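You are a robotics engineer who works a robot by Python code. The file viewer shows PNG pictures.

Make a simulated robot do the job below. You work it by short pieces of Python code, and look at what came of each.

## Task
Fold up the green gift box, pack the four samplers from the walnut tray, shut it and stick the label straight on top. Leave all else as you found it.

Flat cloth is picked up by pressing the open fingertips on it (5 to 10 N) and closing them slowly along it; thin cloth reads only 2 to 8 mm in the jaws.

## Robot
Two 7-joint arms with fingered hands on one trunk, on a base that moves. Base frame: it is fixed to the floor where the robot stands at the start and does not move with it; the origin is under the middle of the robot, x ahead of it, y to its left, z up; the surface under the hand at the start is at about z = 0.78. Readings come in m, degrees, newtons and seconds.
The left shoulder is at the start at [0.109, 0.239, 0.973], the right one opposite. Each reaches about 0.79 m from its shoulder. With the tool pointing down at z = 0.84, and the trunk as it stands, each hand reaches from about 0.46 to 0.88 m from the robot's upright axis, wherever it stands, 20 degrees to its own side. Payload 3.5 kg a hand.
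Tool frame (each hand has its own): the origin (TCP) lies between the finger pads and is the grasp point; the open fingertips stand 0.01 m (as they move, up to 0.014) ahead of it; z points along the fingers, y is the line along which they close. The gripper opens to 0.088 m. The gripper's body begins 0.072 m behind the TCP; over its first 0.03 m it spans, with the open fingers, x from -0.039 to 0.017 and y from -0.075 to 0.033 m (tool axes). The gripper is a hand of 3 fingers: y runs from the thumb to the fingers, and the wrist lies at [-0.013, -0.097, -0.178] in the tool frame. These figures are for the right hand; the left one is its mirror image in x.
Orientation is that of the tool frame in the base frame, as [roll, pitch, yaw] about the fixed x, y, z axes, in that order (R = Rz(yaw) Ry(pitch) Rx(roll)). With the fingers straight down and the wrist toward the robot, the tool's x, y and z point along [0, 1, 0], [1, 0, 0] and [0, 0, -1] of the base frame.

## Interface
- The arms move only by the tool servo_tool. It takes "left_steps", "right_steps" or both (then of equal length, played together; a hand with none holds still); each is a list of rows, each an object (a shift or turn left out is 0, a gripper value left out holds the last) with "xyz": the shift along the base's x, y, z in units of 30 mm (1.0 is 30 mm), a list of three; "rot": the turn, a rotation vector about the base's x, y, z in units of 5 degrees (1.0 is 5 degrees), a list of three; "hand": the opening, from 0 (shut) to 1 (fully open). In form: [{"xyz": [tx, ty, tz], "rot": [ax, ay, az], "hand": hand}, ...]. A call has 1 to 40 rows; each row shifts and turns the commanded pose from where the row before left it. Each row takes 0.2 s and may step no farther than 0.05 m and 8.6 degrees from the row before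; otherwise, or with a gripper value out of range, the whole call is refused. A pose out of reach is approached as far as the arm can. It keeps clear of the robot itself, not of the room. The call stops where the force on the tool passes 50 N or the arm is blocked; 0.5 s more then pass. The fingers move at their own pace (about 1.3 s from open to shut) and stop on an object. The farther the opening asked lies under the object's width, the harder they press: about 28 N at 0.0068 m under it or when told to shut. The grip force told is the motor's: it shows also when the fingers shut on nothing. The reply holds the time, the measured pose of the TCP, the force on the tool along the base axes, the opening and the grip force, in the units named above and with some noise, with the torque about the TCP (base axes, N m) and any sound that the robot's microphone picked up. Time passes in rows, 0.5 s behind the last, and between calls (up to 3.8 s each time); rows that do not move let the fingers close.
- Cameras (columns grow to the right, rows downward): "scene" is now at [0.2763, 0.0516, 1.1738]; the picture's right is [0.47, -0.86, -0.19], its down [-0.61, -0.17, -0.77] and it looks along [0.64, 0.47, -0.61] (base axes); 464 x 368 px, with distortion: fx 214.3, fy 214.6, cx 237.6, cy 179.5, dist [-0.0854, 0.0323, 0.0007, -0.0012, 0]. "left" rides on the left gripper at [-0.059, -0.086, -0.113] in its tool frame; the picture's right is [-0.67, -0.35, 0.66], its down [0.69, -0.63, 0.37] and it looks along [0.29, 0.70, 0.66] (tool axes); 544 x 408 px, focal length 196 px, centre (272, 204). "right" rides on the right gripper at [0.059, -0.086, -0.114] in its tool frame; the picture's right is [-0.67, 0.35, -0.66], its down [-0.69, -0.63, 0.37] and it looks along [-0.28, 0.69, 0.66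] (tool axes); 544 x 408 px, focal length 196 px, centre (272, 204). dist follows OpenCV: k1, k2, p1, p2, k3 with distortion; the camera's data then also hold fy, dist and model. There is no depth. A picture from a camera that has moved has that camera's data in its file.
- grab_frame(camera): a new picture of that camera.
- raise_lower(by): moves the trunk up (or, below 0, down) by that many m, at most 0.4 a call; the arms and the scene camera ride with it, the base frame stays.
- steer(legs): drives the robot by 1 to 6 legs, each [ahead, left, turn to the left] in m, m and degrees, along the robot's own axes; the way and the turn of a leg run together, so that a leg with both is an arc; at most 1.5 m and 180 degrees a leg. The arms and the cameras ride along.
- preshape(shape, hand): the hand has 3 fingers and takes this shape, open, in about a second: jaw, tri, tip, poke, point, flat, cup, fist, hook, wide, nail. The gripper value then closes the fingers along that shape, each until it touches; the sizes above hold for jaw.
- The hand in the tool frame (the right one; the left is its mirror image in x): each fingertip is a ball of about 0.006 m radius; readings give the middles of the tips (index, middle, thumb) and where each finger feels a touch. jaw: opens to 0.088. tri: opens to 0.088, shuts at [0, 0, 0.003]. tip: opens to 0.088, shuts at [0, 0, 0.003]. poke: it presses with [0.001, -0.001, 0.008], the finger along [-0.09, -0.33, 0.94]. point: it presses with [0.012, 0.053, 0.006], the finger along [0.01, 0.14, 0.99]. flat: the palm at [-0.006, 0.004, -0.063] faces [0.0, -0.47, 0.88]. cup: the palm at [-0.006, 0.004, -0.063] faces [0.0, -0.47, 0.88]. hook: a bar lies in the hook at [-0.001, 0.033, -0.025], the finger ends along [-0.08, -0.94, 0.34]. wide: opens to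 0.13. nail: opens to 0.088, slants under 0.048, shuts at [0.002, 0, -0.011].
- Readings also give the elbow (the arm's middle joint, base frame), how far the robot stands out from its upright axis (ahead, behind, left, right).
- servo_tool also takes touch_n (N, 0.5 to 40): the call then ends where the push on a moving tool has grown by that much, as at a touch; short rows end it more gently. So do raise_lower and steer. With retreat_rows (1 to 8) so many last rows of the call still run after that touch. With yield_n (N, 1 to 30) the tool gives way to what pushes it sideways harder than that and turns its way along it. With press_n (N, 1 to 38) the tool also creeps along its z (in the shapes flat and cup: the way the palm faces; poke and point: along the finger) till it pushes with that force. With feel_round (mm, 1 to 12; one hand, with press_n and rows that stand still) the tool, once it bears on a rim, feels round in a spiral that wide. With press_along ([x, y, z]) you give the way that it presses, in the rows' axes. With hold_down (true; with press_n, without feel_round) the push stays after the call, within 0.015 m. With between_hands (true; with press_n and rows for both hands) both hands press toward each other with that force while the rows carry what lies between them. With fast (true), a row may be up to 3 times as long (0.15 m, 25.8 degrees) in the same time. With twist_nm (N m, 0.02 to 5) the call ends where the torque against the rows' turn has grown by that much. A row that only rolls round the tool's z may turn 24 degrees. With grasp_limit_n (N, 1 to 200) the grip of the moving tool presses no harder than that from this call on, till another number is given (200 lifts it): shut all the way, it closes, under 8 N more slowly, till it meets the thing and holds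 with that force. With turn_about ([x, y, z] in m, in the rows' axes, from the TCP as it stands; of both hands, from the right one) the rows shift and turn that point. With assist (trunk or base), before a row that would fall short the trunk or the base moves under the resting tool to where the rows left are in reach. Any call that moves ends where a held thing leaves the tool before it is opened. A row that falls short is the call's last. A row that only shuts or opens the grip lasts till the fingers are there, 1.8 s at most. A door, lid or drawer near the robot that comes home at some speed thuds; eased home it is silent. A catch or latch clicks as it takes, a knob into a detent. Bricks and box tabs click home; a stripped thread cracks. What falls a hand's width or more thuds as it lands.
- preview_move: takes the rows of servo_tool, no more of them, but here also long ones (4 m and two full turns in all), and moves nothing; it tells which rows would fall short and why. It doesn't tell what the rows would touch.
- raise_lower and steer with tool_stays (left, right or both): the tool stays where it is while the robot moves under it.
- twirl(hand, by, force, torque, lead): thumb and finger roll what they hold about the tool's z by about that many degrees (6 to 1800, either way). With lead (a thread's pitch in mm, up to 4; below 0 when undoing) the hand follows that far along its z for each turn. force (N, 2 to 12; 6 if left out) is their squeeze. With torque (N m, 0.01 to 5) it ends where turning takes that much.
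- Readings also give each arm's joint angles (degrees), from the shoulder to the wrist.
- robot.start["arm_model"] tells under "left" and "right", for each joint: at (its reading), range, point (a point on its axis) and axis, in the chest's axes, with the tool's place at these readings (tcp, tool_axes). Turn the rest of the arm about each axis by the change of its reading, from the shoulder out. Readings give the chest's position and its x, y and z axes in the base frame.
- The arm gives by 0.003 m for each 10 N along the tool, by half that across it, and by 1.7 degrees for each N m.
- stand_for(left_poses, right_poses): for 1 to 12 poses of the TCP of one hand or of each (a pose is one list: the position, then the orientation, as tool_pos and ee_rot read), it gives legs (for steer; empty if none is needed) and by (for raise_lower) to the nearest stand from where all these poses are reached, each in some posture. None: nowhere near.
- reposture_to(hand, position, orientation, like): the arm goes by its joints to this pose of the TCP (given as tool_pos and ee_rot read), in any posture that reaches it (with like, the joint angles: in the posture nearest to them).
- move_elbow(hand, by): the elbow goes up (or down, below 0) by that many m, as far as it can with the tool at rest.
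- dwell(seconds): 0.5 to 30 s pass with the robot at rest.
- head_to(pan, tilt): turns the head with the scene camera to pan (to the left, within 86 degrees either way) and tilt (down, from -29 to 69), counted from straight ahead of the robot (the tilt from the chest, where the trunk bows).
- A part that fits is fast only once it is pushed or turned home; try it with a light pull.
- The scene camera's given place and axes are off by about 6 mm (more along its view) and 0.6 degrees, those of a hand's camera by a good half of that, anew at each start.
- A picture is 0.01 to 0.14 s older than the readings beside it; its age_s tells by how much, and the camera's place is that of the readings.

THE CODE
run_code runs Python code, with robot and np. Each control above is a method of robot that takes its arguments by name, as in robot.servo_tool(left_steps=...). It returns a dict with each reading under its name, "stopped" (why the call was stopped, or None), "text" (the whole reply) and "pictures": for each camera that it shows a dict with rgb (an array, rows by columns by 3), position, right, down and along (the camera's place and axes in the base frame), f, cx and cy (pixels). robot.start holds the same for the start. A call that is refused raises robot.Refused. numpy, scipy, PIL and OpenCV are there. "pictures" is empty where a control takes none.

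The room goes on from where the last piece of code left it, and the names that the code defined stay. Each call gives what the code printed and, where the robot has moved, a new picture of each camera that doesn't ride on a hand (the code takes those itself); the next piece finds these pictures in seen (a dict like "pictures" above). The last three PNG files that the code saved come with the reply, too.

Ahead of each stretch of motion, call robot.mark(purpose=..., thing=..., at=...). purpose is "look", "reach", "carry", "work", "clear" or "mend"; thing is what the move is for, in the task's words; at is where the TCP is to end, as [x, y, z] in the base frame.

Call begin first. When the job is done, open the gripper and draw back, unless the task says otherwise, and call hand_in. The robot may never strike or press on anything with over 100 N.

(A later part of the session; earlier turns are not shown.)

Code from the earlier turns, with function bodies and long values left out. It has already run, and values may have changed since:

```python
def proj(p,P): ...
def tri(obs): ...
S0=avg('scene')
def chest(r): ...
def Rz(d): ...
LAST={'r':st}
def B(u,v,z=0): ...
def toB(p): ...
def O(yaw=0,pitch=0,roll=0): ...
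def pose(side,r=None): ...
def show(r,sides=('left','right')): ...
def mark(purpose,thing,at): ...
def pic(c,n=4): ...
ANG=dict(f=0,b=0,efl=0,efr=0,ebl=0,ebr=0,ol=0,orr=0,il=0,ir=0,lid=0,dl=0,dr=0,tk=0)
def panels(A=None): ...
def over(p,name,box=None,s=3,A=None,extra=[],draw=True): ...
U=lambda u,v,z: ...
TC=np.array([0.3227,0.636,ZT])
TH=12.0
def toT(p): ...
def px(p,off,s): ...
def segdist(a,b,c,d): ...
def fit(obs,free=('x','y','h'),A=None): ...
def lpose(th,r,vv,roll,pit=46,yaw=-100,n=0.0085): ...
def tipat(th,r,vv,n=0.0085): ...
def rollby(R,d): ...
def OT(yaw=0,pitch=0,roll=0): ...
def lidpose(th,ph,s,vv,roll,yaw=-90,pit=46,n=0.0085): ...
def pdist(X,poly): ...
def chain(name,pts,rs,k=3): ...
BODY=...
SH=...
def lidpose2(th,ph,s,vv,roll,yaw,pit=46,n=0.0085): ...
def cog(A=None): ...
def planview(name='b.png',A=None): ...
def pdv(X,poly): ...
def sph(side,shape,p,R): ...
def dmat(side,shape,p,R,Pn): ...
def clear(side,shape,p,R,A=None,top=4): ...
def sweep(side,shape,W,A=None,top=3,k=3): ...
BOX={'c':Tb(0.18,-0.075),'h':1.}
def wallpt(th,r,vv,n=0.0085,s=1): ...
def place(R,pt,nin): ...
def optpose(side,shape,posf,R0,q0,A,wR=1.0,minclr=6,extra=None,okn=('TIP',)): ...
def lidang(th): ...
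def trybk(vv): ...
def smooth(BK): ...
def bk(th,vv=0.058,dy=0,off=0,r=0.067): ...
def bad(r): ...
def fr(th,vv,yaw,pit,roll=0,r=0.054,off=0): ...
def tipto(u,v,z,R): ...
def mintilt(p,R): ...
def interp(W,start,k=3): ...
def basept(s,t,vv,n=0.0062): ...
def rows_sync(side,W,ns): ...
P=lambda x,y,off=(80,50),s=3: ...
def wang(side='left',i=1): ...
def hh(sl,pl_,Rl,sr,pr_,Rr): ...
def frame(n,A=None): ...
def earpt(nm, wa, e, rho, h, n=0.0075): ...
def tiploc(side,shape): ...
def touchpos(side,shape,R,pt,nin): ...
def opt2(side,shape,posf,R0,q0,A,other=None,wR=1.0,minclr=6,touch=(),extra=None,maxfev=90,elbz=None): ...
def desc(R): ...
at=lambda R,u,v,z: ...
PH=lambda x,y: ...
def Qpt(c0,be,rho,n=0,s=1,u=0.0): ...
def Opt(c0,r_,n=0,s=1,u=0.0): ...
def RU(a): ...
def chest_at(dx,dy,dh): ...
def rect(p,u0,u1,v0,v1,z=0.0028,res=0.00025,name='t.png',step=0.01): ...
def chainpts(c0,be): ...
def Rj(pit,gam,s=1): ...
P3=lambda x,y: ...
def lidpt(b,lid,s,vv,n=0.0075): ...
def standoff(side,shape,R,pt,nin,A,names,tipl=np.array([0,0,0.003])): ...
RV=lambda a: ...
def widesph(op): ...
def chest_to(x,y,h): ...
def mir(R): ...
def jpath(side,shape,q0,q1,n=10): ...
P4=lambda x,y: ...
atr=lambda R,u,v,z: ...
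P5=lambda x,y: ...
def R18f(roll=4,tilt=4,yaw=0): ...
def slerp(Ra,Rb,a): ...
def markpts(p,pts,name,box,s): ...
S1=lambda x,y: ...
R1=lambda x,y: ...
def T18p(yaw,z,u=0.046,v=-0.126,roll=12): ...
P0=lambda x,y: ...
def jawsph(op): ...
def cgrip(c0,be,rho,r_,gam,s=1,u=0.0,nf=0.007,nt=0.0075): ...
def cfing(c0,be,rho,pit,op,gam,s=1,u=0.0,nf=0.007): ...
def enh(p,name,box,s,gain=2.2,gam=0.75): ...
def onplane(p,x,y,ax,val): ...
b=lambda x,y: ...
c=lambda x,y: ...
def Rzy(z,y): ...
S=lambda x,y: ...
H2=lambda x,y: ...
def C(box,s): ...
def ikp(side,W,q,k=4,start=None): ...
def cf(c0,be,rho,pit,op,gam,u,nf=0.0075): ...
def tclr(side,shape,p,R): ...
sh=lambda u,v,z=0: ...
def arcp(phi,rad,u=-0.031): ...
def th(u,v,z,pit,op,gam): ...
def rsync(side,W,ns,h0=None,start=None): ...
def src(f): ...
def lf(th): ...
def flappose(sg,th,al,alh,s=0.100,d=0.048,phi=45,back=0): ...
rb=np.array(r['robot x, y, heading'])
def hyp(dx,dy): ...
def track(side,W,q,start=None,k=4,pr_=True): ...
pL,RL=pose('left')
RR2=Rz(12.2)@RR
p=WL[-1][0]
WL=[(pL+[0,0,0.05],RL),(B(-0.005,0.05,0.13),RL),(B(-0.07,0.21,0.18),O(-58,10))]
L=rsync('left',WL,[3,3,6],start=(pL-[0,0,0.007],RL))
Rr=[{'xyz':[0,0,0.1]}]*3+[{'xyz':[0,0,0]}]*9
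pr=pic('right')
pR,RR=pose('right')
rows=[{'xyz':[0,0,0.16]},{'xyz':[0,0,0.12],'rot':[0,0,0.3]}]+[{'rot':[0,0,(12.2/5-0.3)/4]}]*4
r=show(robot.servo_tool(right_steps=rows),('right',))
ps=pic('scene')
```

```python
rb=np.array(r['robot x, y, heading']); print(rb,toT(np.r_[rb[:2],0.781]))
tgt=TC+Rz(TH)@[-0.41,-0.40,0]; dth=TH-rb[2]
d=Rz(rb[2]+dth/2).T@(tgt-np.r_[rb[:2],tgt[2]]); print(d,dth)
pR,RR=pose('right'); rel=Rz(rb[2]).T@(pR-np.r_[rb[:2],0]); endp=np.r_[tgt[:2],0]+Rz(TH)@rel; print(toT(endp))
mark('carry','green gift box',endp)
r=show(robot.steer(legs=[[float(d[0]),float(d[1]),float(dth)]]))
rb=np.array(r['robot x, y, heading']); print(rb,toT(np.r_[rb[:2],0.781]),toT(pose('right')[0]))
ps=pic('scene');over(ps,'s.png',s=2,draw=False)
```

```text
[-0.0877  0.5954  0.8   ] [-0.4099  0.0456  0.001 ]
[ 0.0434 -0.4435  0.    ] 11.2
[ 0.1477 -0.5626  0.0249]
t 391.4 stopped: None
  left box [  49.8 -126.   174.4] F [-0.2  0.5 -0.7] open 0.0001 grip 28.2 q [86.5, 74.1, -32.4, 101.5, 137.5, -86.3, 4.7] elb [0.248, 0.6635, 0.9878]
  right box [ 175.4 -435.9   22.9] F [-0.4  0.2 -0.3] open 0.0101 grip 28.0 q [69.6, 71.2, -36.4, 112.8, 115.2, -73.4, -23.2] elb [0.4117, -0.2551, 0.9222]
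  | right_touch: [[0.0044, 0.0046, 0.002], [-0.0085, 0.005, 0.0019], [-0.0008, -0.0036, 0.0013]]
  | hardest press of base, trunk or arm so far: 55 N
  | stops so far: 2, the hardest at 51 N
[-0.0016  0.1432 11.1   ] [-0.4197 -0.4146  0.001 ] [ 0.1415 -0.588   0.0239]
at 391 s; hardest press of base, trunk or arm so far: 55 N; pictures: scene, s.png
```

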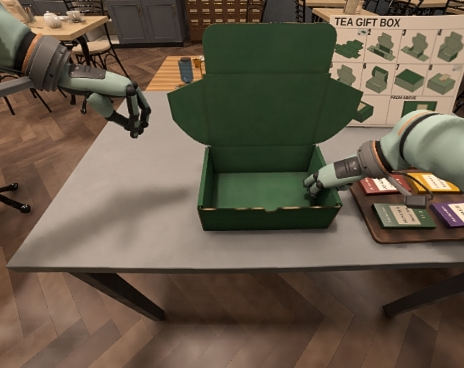

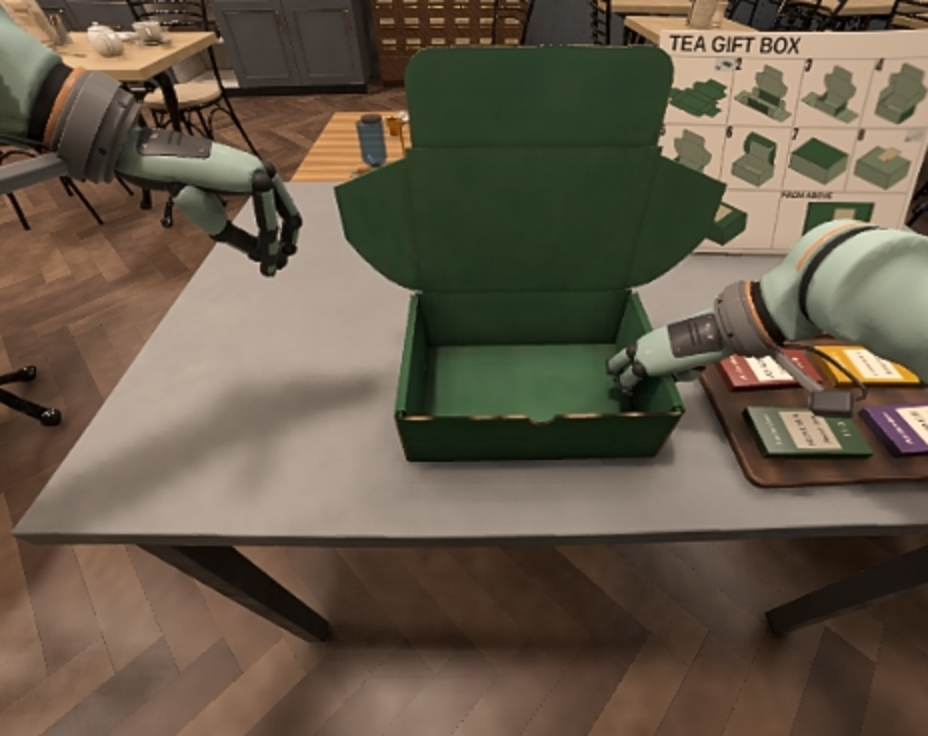

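```python
pR,RR=pose('right')
BOX['h']=rb[2]; BOX['c']=pR-Rz(BOX['h'])@[-0.003,-0.117,0]; BOX['c'][2]=0.781; print(BOX)
ch_=chest(r)
pr=pic('right'); pl=pic('left')
over(ps,'s.png',box=(160,10,464,260),s=4,A=ANG)
over(pr,'r.png',s=2,draw=False)
enh(ps,'s2.png',(340,150,464,255),8,gain=1.3,gam=0.9)
```

```text
{'c': array([0.5638, 0.2057, 0.781 ]), 'h': np.float64(11.1)}
at 391 s; hardest press of base, trunk or arm so far: 55 N; pictures: s.png, r.png, s2.png
```

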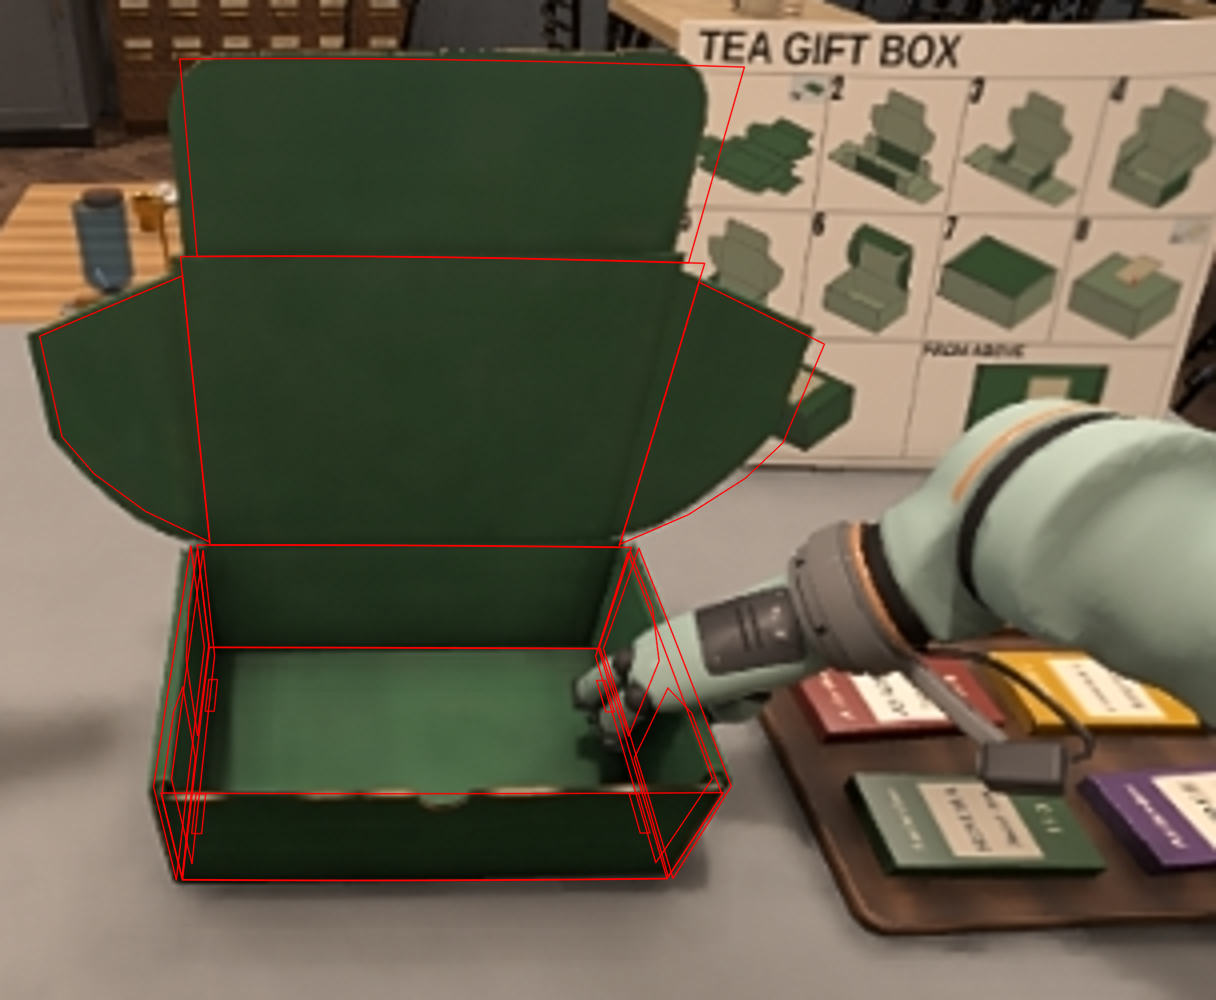

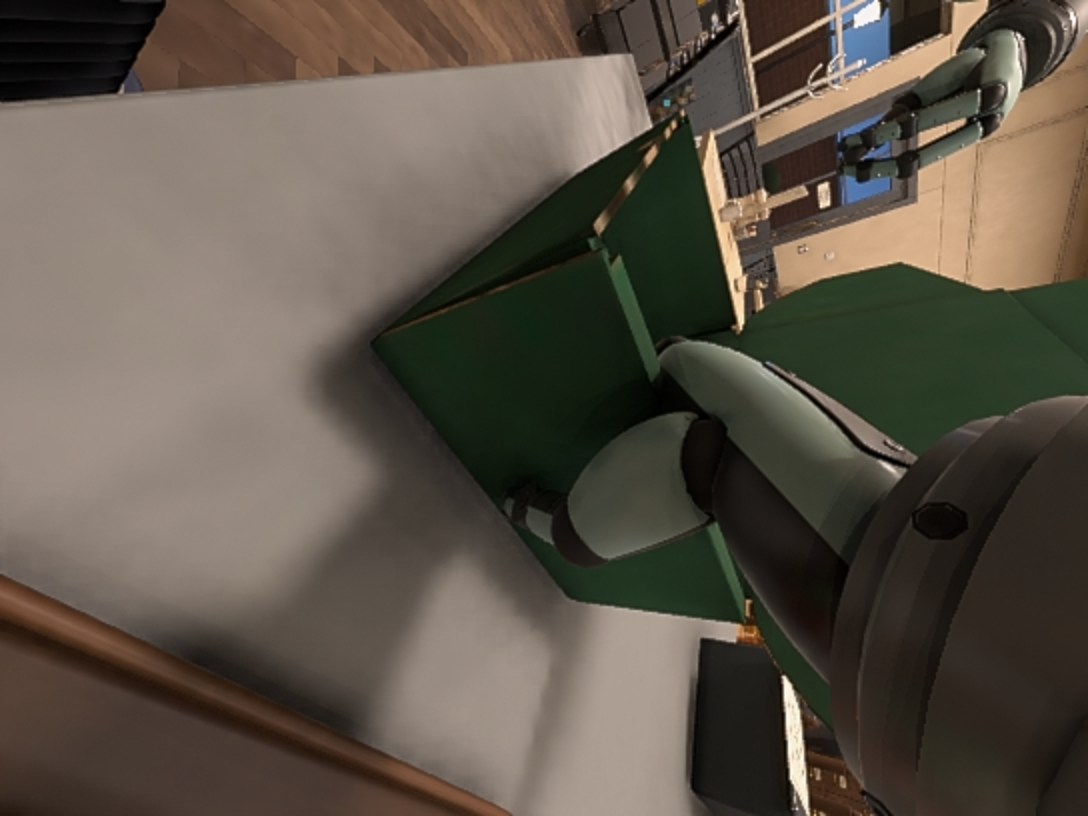

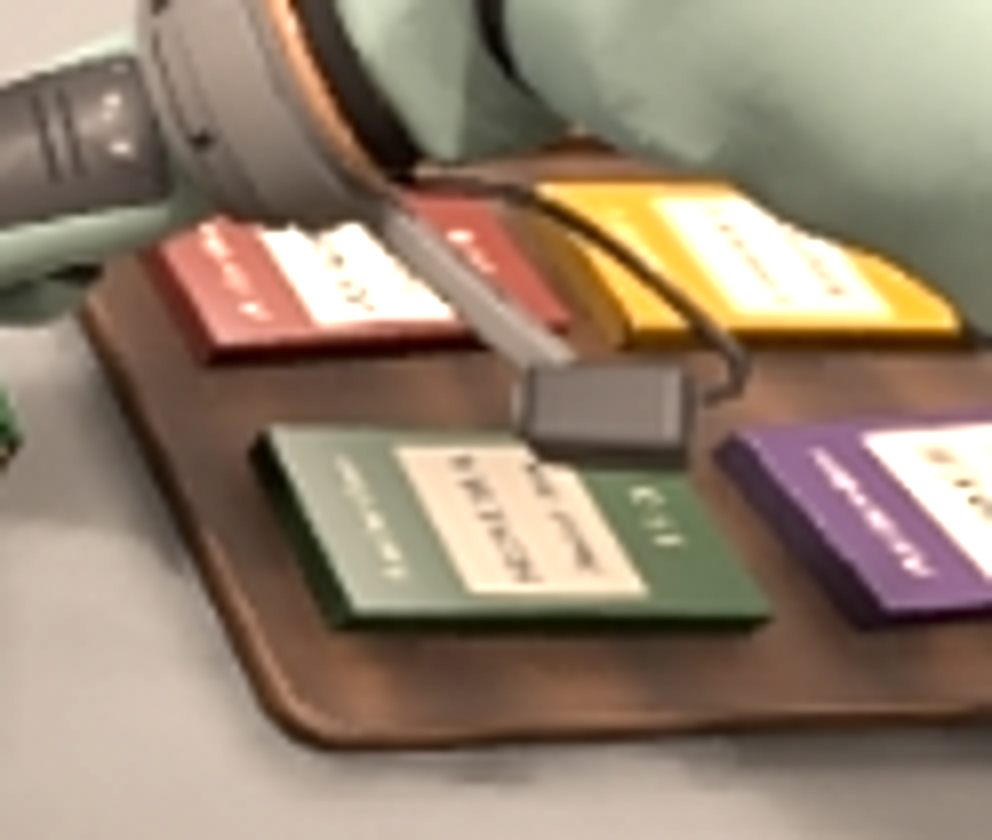

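```python
c=C((340,150,464,255),8)
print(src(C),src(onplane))
pts={'gTL':(268,427),'gBL':(338,612),'gBR':(772,612),'gBLb':(335,632),'gTLb':(250,458),'rBL':(212,347),'rBR':(570,325),'rTR':(478,175),'yTL':(535,183),'yBL':(628,330),'yBR':(965,327),'pTL':(738,432),'pBL':(885,612),'trayFL':(320,745),'trayF':(990,728),'trayL':(80,310)}
for z in (0.795,0.805):
    print(z)
    for k,v in pts.items():
        print('  ',k,np.round(toB(onplane(ps,*c(*v),2,z))*1000))
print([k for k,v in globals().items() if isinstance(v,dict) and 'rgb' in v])
```

```text
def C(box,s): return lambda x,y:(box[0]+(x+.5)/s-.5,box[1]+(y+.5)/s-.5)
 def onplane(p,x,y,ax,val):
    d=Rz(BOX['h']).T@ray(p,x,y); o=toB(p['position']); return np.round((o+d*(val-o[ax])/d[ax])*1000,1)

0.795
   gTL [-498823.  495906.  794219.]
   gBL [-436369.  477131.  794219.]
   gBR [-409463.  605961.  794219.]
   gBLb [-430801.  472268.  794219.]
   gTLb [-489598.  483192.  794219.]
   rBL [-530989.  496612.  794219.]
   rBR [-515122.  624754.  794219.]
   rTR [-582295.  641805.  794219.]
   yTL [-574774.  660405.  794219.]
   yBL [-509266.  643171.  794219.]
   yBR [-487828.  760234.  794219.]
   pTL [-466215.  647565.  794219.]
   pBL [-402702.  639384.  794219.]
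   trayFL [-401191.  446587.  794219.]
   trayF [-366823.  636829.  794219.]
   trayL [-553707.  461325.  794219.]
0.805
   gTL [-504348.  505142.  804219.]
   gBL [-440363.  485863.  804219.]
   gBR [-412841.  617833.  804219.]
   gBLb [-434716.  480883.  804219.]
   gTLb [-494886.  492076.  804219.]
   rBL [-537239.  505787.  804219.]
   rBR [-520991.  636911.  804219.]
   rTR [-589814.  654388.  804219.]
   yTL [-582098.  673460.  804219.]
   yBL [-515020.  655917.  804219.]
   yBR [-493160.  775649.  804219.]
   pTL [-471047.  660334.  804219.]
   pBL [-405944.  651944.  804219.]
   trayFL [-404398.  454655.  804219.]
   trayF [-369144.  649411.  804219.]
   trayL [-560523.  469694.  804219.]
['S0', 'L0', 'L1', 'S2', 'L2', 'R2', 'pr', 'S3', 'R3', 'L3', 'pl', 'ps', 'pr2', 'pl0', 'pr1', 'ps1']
at 391 s; hardest press of base, trunk or arm so far: 55 N; pictures: none, as the robot has not moved
```

```python
for z in (0.012,0.022):
    print(z)
    for k,v in pts.items():
        print('  ',k,onplane(ps,*c(*v),2,z))
for k in ['S0','S2','S3','R2','R3','L2','ps1']:
    p=globals()[k]; print(k,np.round(p['position'],3),np.round(p['along'],2),[np.round(proj(p,B(*x))) for x in [(-0.04,-0.27,0.02),(0.06,-0.43,0.02)]])
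```

```text
0.012
   gTL [ -22.8 -233.    12. ]
   gBL [ -78.3 -227.5   12. ]
   gBR [ -79.6 -340.    12. ]
   gBLb [ -83.7 -224.3   12. ]
   gTLb [ -32.6 -223.8   12. ]
   rBL [   4.3 -228.3   12. ]
   rBR [  12.1 -338.3   12. ]
   rTR [  71.2 -341.6   12. ]
   yTL [  68.  -358.5   12. ]
   yBL [  10.2 -354.8   12. ]
   yBR [  11.5 -456.5   12. ]
   pTL [ -25.1 -365.6   12. ]
   pBL [ -79.7 -369.1   12. ]
   trayFL [-112.8 -207.7   12. ]
   trayF [-110.3 -372.9   12. ]
   trayL [  17.6 -195.    12. ]
0.022
   gTL [ -29.9 -225.    22. ]
   gBL [ -83.9 -219.7   22. ]
   gBR [ -85.2 -329.1   22. ]
   gBLb [ -89.2 -216.6   22. ]
   gTLb [ -39.5 -216.1   22. ]
   rBL [  -3.6 -220.5   22. ]
   rBR [   3.9 -327.5   22. ]
   rTR [  61.5 -330.6   22. ]
   yTL [  58.3 -347.    22. ]
   yBL [   2.2 -343.5   22. ]
   yBR [   3.4 -442.3   22. ]
   pTL [ -32.2 -353.9   22. ]
   pBL [ -85.3 -357.4   22. ]
   trayFL [-117.5 -200.5   22. ]
   trayF [-115.1 -361.1   22. ]
   trayL [   9.3 -188.    22. ]
S0 [0.276 0.052 1.174] [ 0.64  0.47 -0.61] [array([413., 249.]), array([500., 216.])]
S2 [0.273 0.609 1.153] [ 0.67  0.01 -0.74] [array([545., 188.]), array([552., 151.])]
S3 [0.269 0.571 1.155] [ 0.66  0.14 -0.74] [array([668., 252.]), array([707., 204.])]
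R2 [0.483 0.534 0.927] [ 0.2   0.77 -0.61] [array([nan, nan]), array([nan, nan])]
R3 [0.402 0.537 0.879] [ 0.79  0.42 -0.45] [array([nan, nan]), array([nan, nan])]
L2 [0.625 0.87  0.795] [ 0.05 -1.   -0.03] [array([264., 184.]), array([265., 208.])]
ps1 [0.188 0.605 1.155] [ 0.67  0.01 -0.74] [array([504., 163.]), array([515., 134.])]
at 391 s; hardest press of base, trunk or arm so far: 55 N; pictures: none, as the robot has not moved
```

```python
enh(S0,'s2.png',(350,180,464,300),8,gain=1.3,gam=0.9)
```

```text
at 391 s; hardest press of base, trunk or arm so far: 55 N; pictures: s2.png
```

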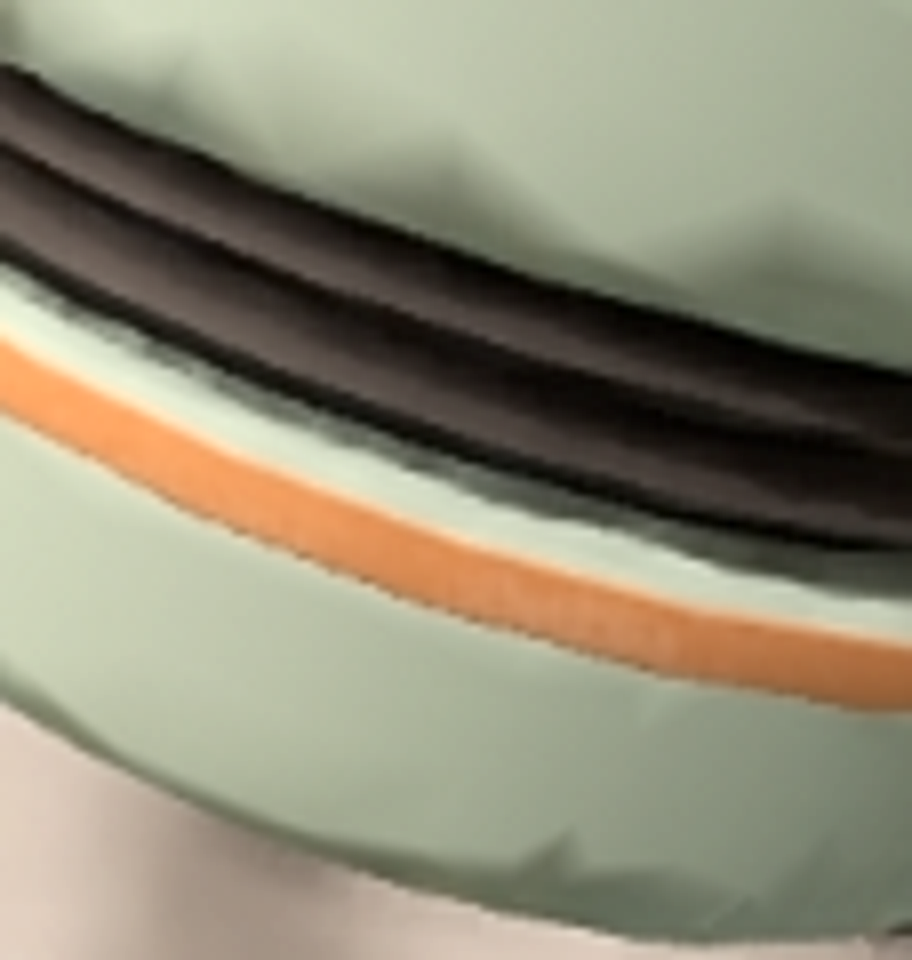

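```python
pR,RR=pose('right')
p1=pR-[0,0,0.0045]
W=[(p1,RR,None),(p1,RR,0.35),(p1+U(0,-0.004,0.088),RR,0.5),(B(-0.035,-0.19,0.125),O(55,8),0.7),(B(-0.057,-0.274,0.075),O(0,0),0.78)]
sweep('right',0.4,W,top=3,k=3)
```

```text
0 0.33 [ 70  70 -37 112 115 -74 -23] e0.000 elb [-0.09 -0.89  0.14] palm-ir:-1 palm-or:1 palm-efr:5
0 0.67 [ 70  70 -37 112 115 -73 -23] e0.000 elb [-0.09 -0.89  0.14] palm-ir:-3 palm-or:-1 palm-efr:4
0 1.0 [ 70  70 -37 112 114 -73 -24] e0.000 elb [-0.1  -0.89  0.14] palm-ir:-4 palm-or:-2 palm-efr:3
1 0.33 [ 70  70 -37 112 114 -73 -24] e0.000 elb [-0.1  -0.89  0.14] palm-ir:-4 palm-or:-2 palm-efr:3
1 0.67 [ 70  70 -37 112 114 -73 -24] e0.000 elb [-0.1  -0.89  0.14] palm-ir:-4 palm-or:-2 palm-efr:3
1 1.0 [ 70  70 -37 112 114 -73 -24] e0.000 elb [-0.1  -0.89  0.14] palm-ir:-4 palm-or:-2 palm-efr:3
2 0.33 [ 73  72 -36 112 118 -76 -22] e0.000 elb [-0.09 -0.89  0.15] idxTIP-ir:13 midTIP-ir:13 thbTIP-or:14
2 0.67 [ 77  73 -36 111 123 -79 -20] e0.000 elb [-0.09 -0.89  0.17] idxTIP-ir:12 midTIP-ir:12 idx0-ir:14
2 1.0 [ 81  74 -36 110 127 -82 -18] e0.000 elb [-0.09 -0.89  0.18] idxTIP-ir:21 midTIP-ir:25 idxTIP-or:26
3 0.33 [ 78  80 -34 112 127 -77 -10] e0.000 elb [-0.11 -0.91  0.2 ] idxTIP-or:23 idxTIP-ir:24 midTIP-or:27
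3 0.67 [ 74  87 -32 115 129 -71  -2] e0.000 elb [-0.14 -0.93  0.21] idxTIP-or:37 idx0-or:41 idxTIP-ir:41
3 1.0 [ 69  95 -30 116 131 -65   4] e0.000 elb [-0.18 -0.94  0.23] idxTIP-or:58 idx0-or:61 idxTIP-ir:64
4 0.33 [ 66 104 -32 123 117 -57  25] e0.000 elb [-0.21 -0.94  0.26] idxTIP-or:77 idx0-or:78 idx1-or:80
4 0.67 [ 64 109 -34 129 104 -59  50] e0.000 elb [-0.23 -0.94  0.28] thbTIP-table:82 midTIP-table:84 idxTIP-table:84
4 1.0 [ 63 110 -35 132  96 -70  76] e0.000 elb [-0.23 -0.94  0.28] idxTIP-table:66 midTIP-table:66 thbTIP-table:66
at 391 s; hardest press of base, trunk or arm so far: 55 N; pictures: none, as the robot has not moved
```

```python
mark('clear','green gift box',W[2][0])
rows=rsync('right',W[:3],[1,3,4])
r=show(robot.servo_tool(right_steps=rows),('right',))
mark('reach','green sampler',W[4][0])
rows=rsync('right',W[3:],[5,8],h0=0.5)
r=show(robot.servo_tool(right_steps=rows),('right',))
ps2=ps; ps=pic('scene'); pr=pic('right')
over(ps,'s.png',box=(160,10,464,260),s=4,A=ANG); over(pr,'r.png',s=2,draw=False)
```

```text
t 394.2 stopped: None
  right box [  -2.6 -122.4  108.2] F [-0.3 -0.5 -0.3] open 0.0421 grip 0.0 q [80.4, 74.8, -35.1, 110.3, 127.4, -81.9, -18.6] elb [0.4176, -0.256, 0.9694]
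  | right joints allow a turn about the tool's z of: [120.0, -60.0]
  | hardest press of base, trunk or arm so far: 55 N
  | stops so far: 2, the hardest at 51 N
t 397.2 stopped: None
  right box [ -59.1 -272.1   73.2] F [-0.2 -0.3  0. ] open 0.0686 grip 0.1 q [62.1, 111.2, -34.2, 132.3, 96.1, -68.0, 76.0] elb [0.2851, -0.3263, 1.0688]
  | right joints allow a turn about the tool's z of: [60.0, -100.0]
  | hardest press of base, trunk or arm so far: 55 N
  | stops so far: 2, the hardest at 51 N
at 397 s; hardest press of base, trunk or arm so far: 55 N; pictures: scene, s.png, r.png
```

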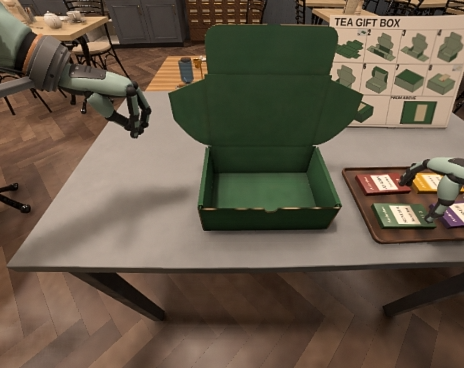

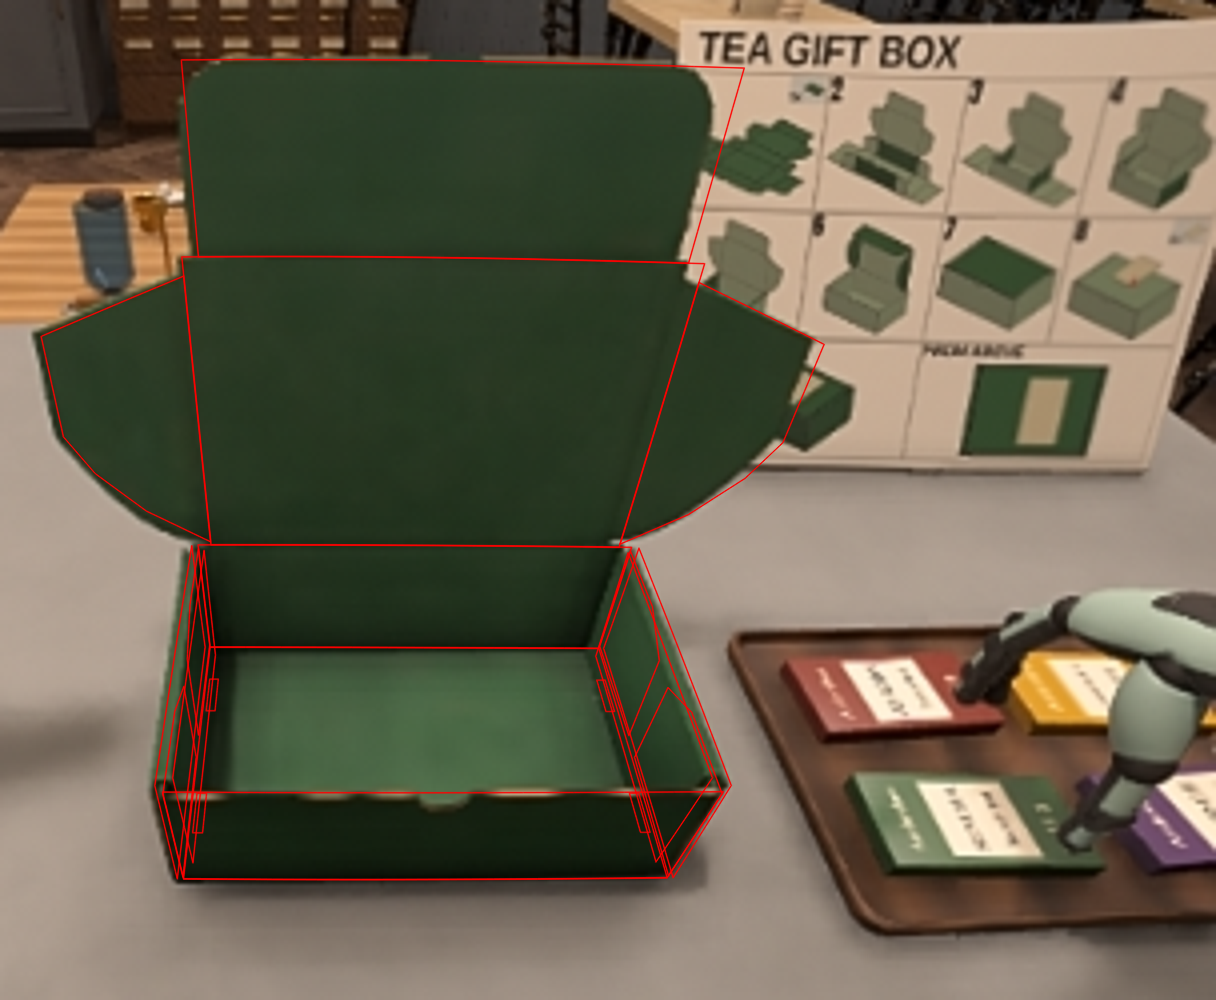

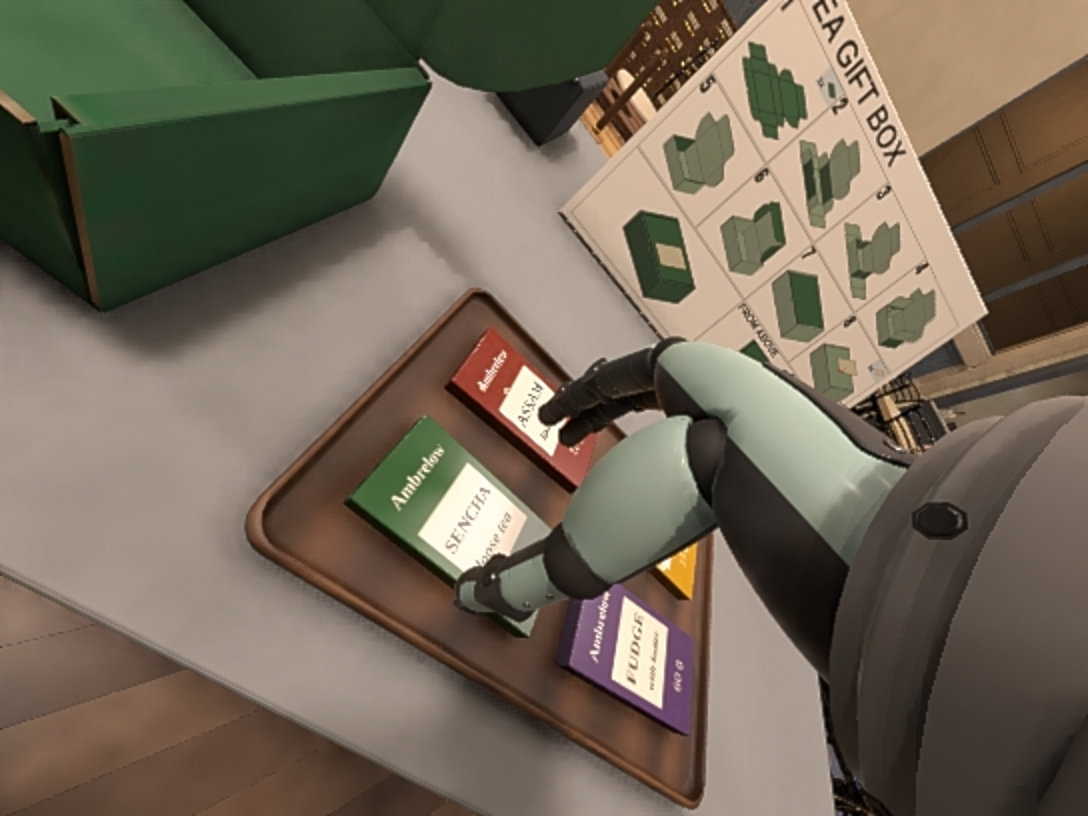

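```python
psT,prT=ps,pr
enh(pr,'r.png',(160,150,360,390),5,gain=1.3,gam=0.85)
enh(ps,'s2.png',(340,150,464,255),8,gain=1.3,gam=0.9)
ps8=pic('scene',12); enh(ps8,'s.png',(345,85,460,135),10,gain=1.0,gam=1.0)
```

```text
at 397 s; hardest press of base, trunk or arm so far: 55 N; pictures: r.png, s2.png, s.png
```

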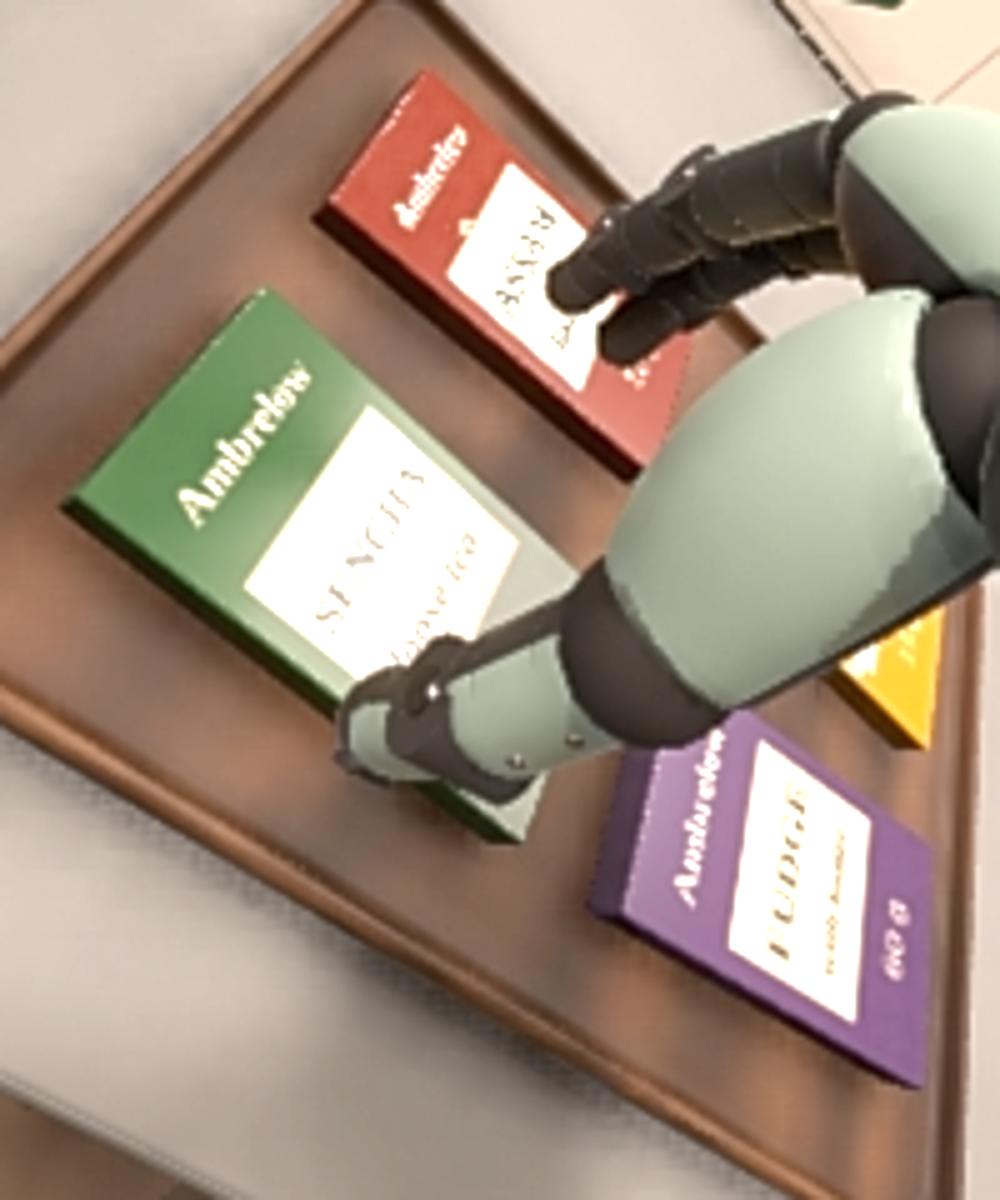

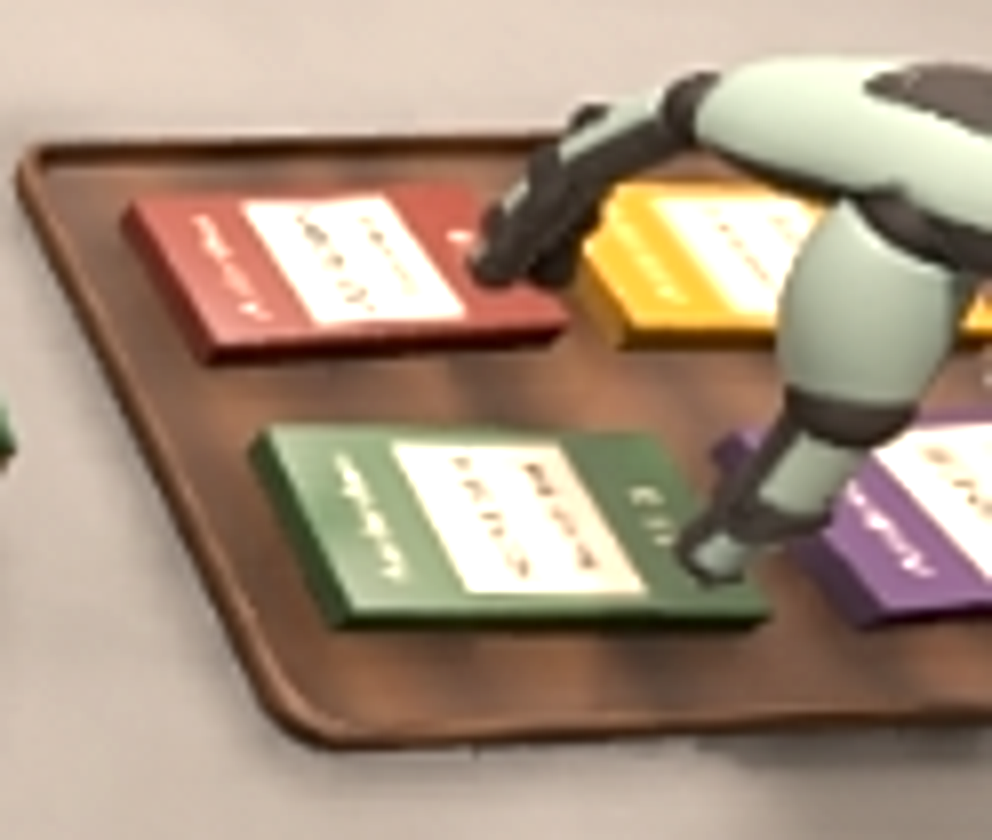

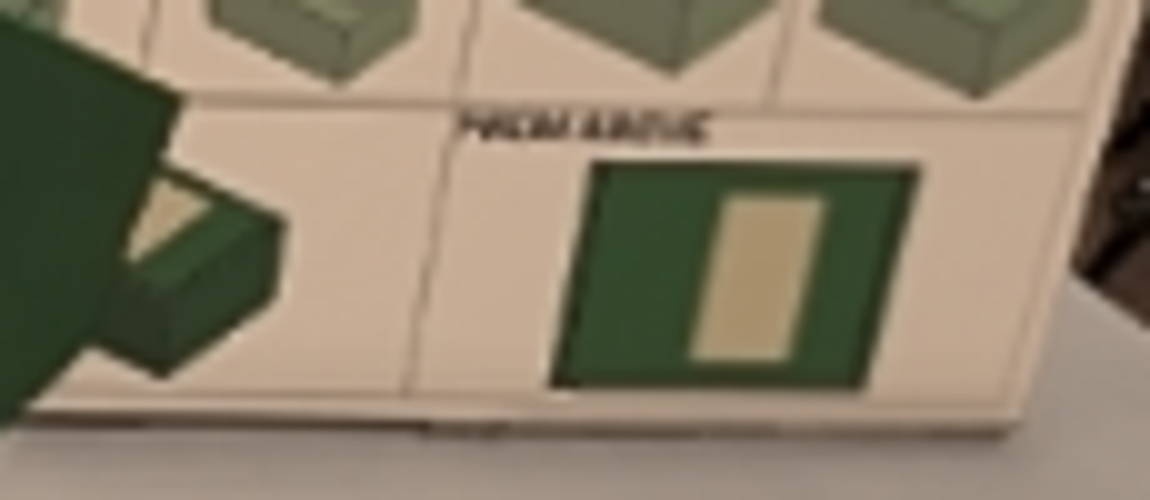

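```python
import cv2
Hm=cv2.getPerspectiveTransform(np.float32([(592,162),(921,164),(864,390),(549,388)]),np.float32([(78,121),(78,-121),(-78,-121),(-78,121)]))
print(np.round(cv2.perspectiveTransform(np.float32([[(724,196),(826,197),(790,361),(689,360)]]),Hm),1))
cr=C((160,150,360,390),5); cs=C((340,150,464,255),8)
ob={'gBackL':((268,287),(268,427)),'gFrontL':((77,498),(338,612)),'gFrontR':((523,843),(772,612)),'gFrontLb':((62,508),(335,632)),'rBackL':((426,68),(137,200)),'rFrontL':((328,203),(212,347)),'rFrontLb':((312,218),(208,365)),'pFrontL':((620,915),(885,612)),'pFrontLb':((591,910),(860,630)),'yFrontR':((928,748),(965,327)),'gLab1':((372,405),(394,445)),'gLab2':((245,586),(467,594)),'gLab3':((519,545),(560,447)),'rLab1':((514,163),(243,203)),'rLab2':((448,275),(316,324))}
for k,(a,b) in ob.items():
    X,res=tri([(prT,*cr(*a)),(psT,*cs(*b))]); print(k,np.round(toB(X)*1000,1),np.round(res,4))
```

```text
[[[ 56.   18.6]
  [ 55.7 -57. ]
  [-57.6 -59. ]
  [-57.3  18.2]]]
gBackL [ -25.  -230.8   14.6] [[ 0. -0.]
 [ 0.  0.]]
gFrontL [ -77.4 -230.1    8.7] [[ 0.3 -0.6]
 [ 0.1  0.3]]
gFrontR [ -81.2 -338.1   13.8] [[-0.  -0.1]
 [ 0.   0. ]]
gFrontLb [ -79.7 -229.9    4.6] [[-0.2  0.4]
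 [-0.1 -0.2]]
rBackL [  56.5 -225.    15.2] [[ 0.1 -0.1]
 [-0.   0.1]]
rFrontL [   5.  -229.2   10.8] [[ 0. -0.]
 [-0.  0.]]
rFrontLb [   2.4 -229.2    6. ] [[ 0. -0.]
 [ 0.  0.]]
pFrontL [ -81.  -367.4   13.6] [[-0. -0.]
 [ 0.  0.]]
pFrontLb [ -81.  -367.4    4.8] [[ 0.1  0.3]
 [-0.2 -0.1]]
yFrontR [ -12.  -423.1   39. ] [[-2.  -2.9]
 [ 2.6  0.5]]
gLab1 [ -31.  -262.7   15.6] [[-0.3  0.5]
 [-0.1 -0.3]]
gLab2 [ -74.5 -262.3   13.1] [[-0.1  0.3]
 [-0.1 -0.1]]
gLab3 [ -32.5 -308.6   15.5] [[-0.   0.1]
 [-0.  -0. ]]
rLab1 [  57.4 -259.2   13.3] [[ 0. -0.]
 [-0.  0.]]
rLab2 [  11.4 -261.2   13.6] [[-0.2  0.2]
 [ 0.  -0.2]]
at 397 s; hardest press of base, trunk or arm so far: 55 N; pictures: none, as the robot has not moved
```

```python
print(LAST['r']['right_fingertips'])
ZT=0.0145
for k,a in {'gBackL':(268,287),'gFrontL':(77,498),'gFrontR':(523,843),'gBackEdge':(578,570),'rBackL':(426,68),'rFrontL':(328,203),'rFrontEdge':(640,465),'pFrontL':(620,915),'pFrontR':(922,1090),'pBackR':(935,850),'pBackEdge':(750,712),'yFrontR':(928,748),'yFrontEdge':(840,668),'trayF1':(0,715),'trayF2':(770,1190)}.items(): print(k,onplane(prT,*cr(*a),2,ZT))
for k,a in {'gBackL':(268,427),'gFrontL':(338,612),'gFrontR':(772,612),'gBackR':(652,432),'rBackL':(137,200),'rFrontL':(212,347),'rFrontR':(570,325),'rBackR':(470,186),'yFrontL':(630,330),'pBackL':(738,432),'pFrontL':(885,612)}.items(): print('s',k,onplane(psT,*cs(*a),2,ZT))
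```

```text
[[0.0047, 0.0399, 0.0038], [-0.0092, 0.04, 0.0037], [0.0002, -0.0408, 0.0031]]
gBackL [ -24.9 -230.8   14.5]
gFrontL [ -80.  -229.6   14.5]
gFrontR [ -81.4 -337.7   14.5]
gBackEdge [ -26.4 -326.1   14.5]
rBackL [  57.1 -225.    14.5]
rFrontL [   1.9 -228.8   14.5]
rFrontEdge [   9.7 -331.9   14.5]
pFrontL [ -81.4 -366.5   14.5]
pFrontR [ -72.  -473.5   14.5]
pBackR [ -17.6 -470.9   14.5]
pBackEdge [ -24.2 -389.5   14.5]
yFrontR [   7.7 -463.4   14.5]
yFrontEdge [   6.6 -419.8   14.5]
trayF1 [-110.7 -241.7   14.5]
trayF2 [-106.5 -424.8   14.5]
s gBackL [ -24.9 -231.    14.5]
s gFrontL [ -80.1 -225.5   14.5]
s gFrontR [ -81.5 -337.3   14.5]
s gBackR [ -27.2 -338.4   14.5]
s rBackL [  57.3 -225.7   14.5]
s rFrontL [   2.  -226.3   14.5]
s rFrontR [   9.8 -335.7   14.5]
s rBackR [  64.  -334.    14.5]
s yFrontL [   7.9 -352.7   14.5]
s pBackL [ -27.2 -362.7   14.5]
s pFrontL [ -81.6 -366.3   14.5]
at 397 s; hardest press of base, trunk or arm so far: 55 N; pictures: none, as the robot has not moved
```

```python
SP={'green':(-0.0533,-0.284,-0.8),'red':(0.0333,-0.2805,4),'purple':(-0.0495,-0.4187,5),'yellow':(0.035,-0.408,0)}
u,v,y=SP['green']
mark('reach','green sampler',B(u,v,0.015))
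rows=rsync('right',[(B(u,v,0.045),O(y),0.78),(B(u,v,0.022),O(y),0.78)],[2,2])
r=show(robot.servo_tool(right_steps=rows),('right',))
r=show(robot.servo_tool(right_steps=[sh(0,0,-0.002)]*5,touch_n=1.5),('right',))
pr=pic('right'); over(pr,'r.png',box=(130,100,400,400),s=3,draw=False)
```

```text
t 398.3 stopped: None
  right box [ -51.1 -282.8   22. ] F [ 0.   0.  -0.3] open 0.0686 grip 0.1 q [56.3, 108.0, -38.2, 131.5, 83.6, -62.8, 78.1] elb [0.2943, -0.3303, 1.05]
  | right joints allow a turn about the tool's z of: [60.0, -110.0]
  | hardest press of base, trunk or arm so far: 55 N
  | stops so far: 2, the hardest at 51 N
t 400.1 stopped: stopped in row 5 (right hand): the force on the tool changed by as much as was asked; the commanded pose now lies on the row's line, as far along as the tool got
  right box [ -51.  -284.1   12.8] F [-0.3 -0.1  1.7] open 0.0682 grip 0.1 q [55.2, 107.3, -38.8, 131.5, 81.2, -62.0, 78.8] elb [0.296, -0.3321, 1.0477]
  | right_touch: [-, [-0.0059, 0.0406, 0.0092], -]
  | right joints allow a turn about the tool's z of: [60.0, -110.0]
  | hardest press of base, trunk or arm so far: 55 N
  | stops so far: 2, the hardest at 51 N
  | stopped in row 5 (right hand): the force on the tool changed by as much as was asked; the commanded pose now lies on the row's line, as far along as the tool got
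at 400 s; hardest press of base, trunk or arm so far: 55 N; pictures: scene, r.png
```

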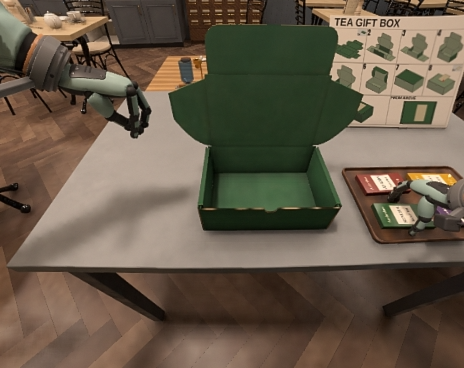

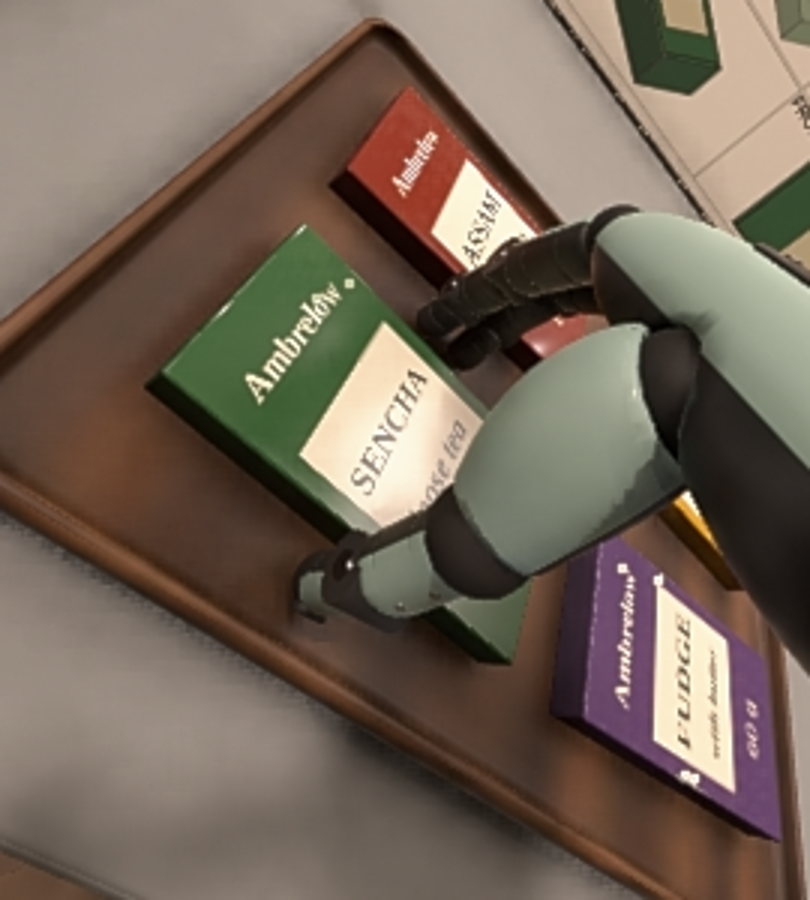

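```python
r=show(robot.servo_tool(right_steps=[dict(sh(-0.001,0,0.001),hand=0.7),{'hand':0.5}],grasp_limit_n=10),('right',))
mark('carry','green sampler',B(-0.002,0,0.012))
r=show(robot.servo_tool(right_steps=[sh(0,0,0.008),sh(0,0,0.017),sh(0,0.003,0.025)]),('right',))
pr=pic('right'); over(pr,'r.png',box=(130,100,400,400),s=3,draw=False)
```

```text
t 401.6 stopped: None
  right box [ -53.8 -284.2   14.2] F [ 0.3  0.1 -0.4] open 0.0522 grip 10.5 q [55.2, 107.6, -38.8, 131.7, 81.3, -61.8, 78.8] elb [0.294, -0.3312, 1.0477]
  | right_touch: [[0.0054, 0.0289, 0.004], [-0.0083, 0.0297, 0.0034], [0.0006, -0.027, 0.0027]]
  | right joints allow a turn about the tool's z of: [60.0, -110.0]
  | hardest press of base, trunk or arm so far: 55 N
  | stops so far: 2, the hardest at 51 N
t 402.7 stopped: None
  right box [ -53.3 -280.2   64. ] F [-0.8  0.2 -0.7] open 0.0523 grip 9.7 q [60.3, 110.6, -34.4, 131.0, 94.2, -67.1, 75.1] elb [0.2872, -0.331, 1.0657]
  | right_touch: [[0.0045, 0.0289, 0.0038], [-0.0094, 0.0279, 0.0034], [-0.0005, -0.0274, 0.0027]]
  | right joints allow a turn about the tool's z of: [60.0, -100.0]
  | hardest press of base, trunk or arm so far: 55 N
  | stops so far: 2, the hardest at 51 N
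at 403 s; hardest press of base, trunk or arm so far: 55 N; pictures: scene, r.png
```

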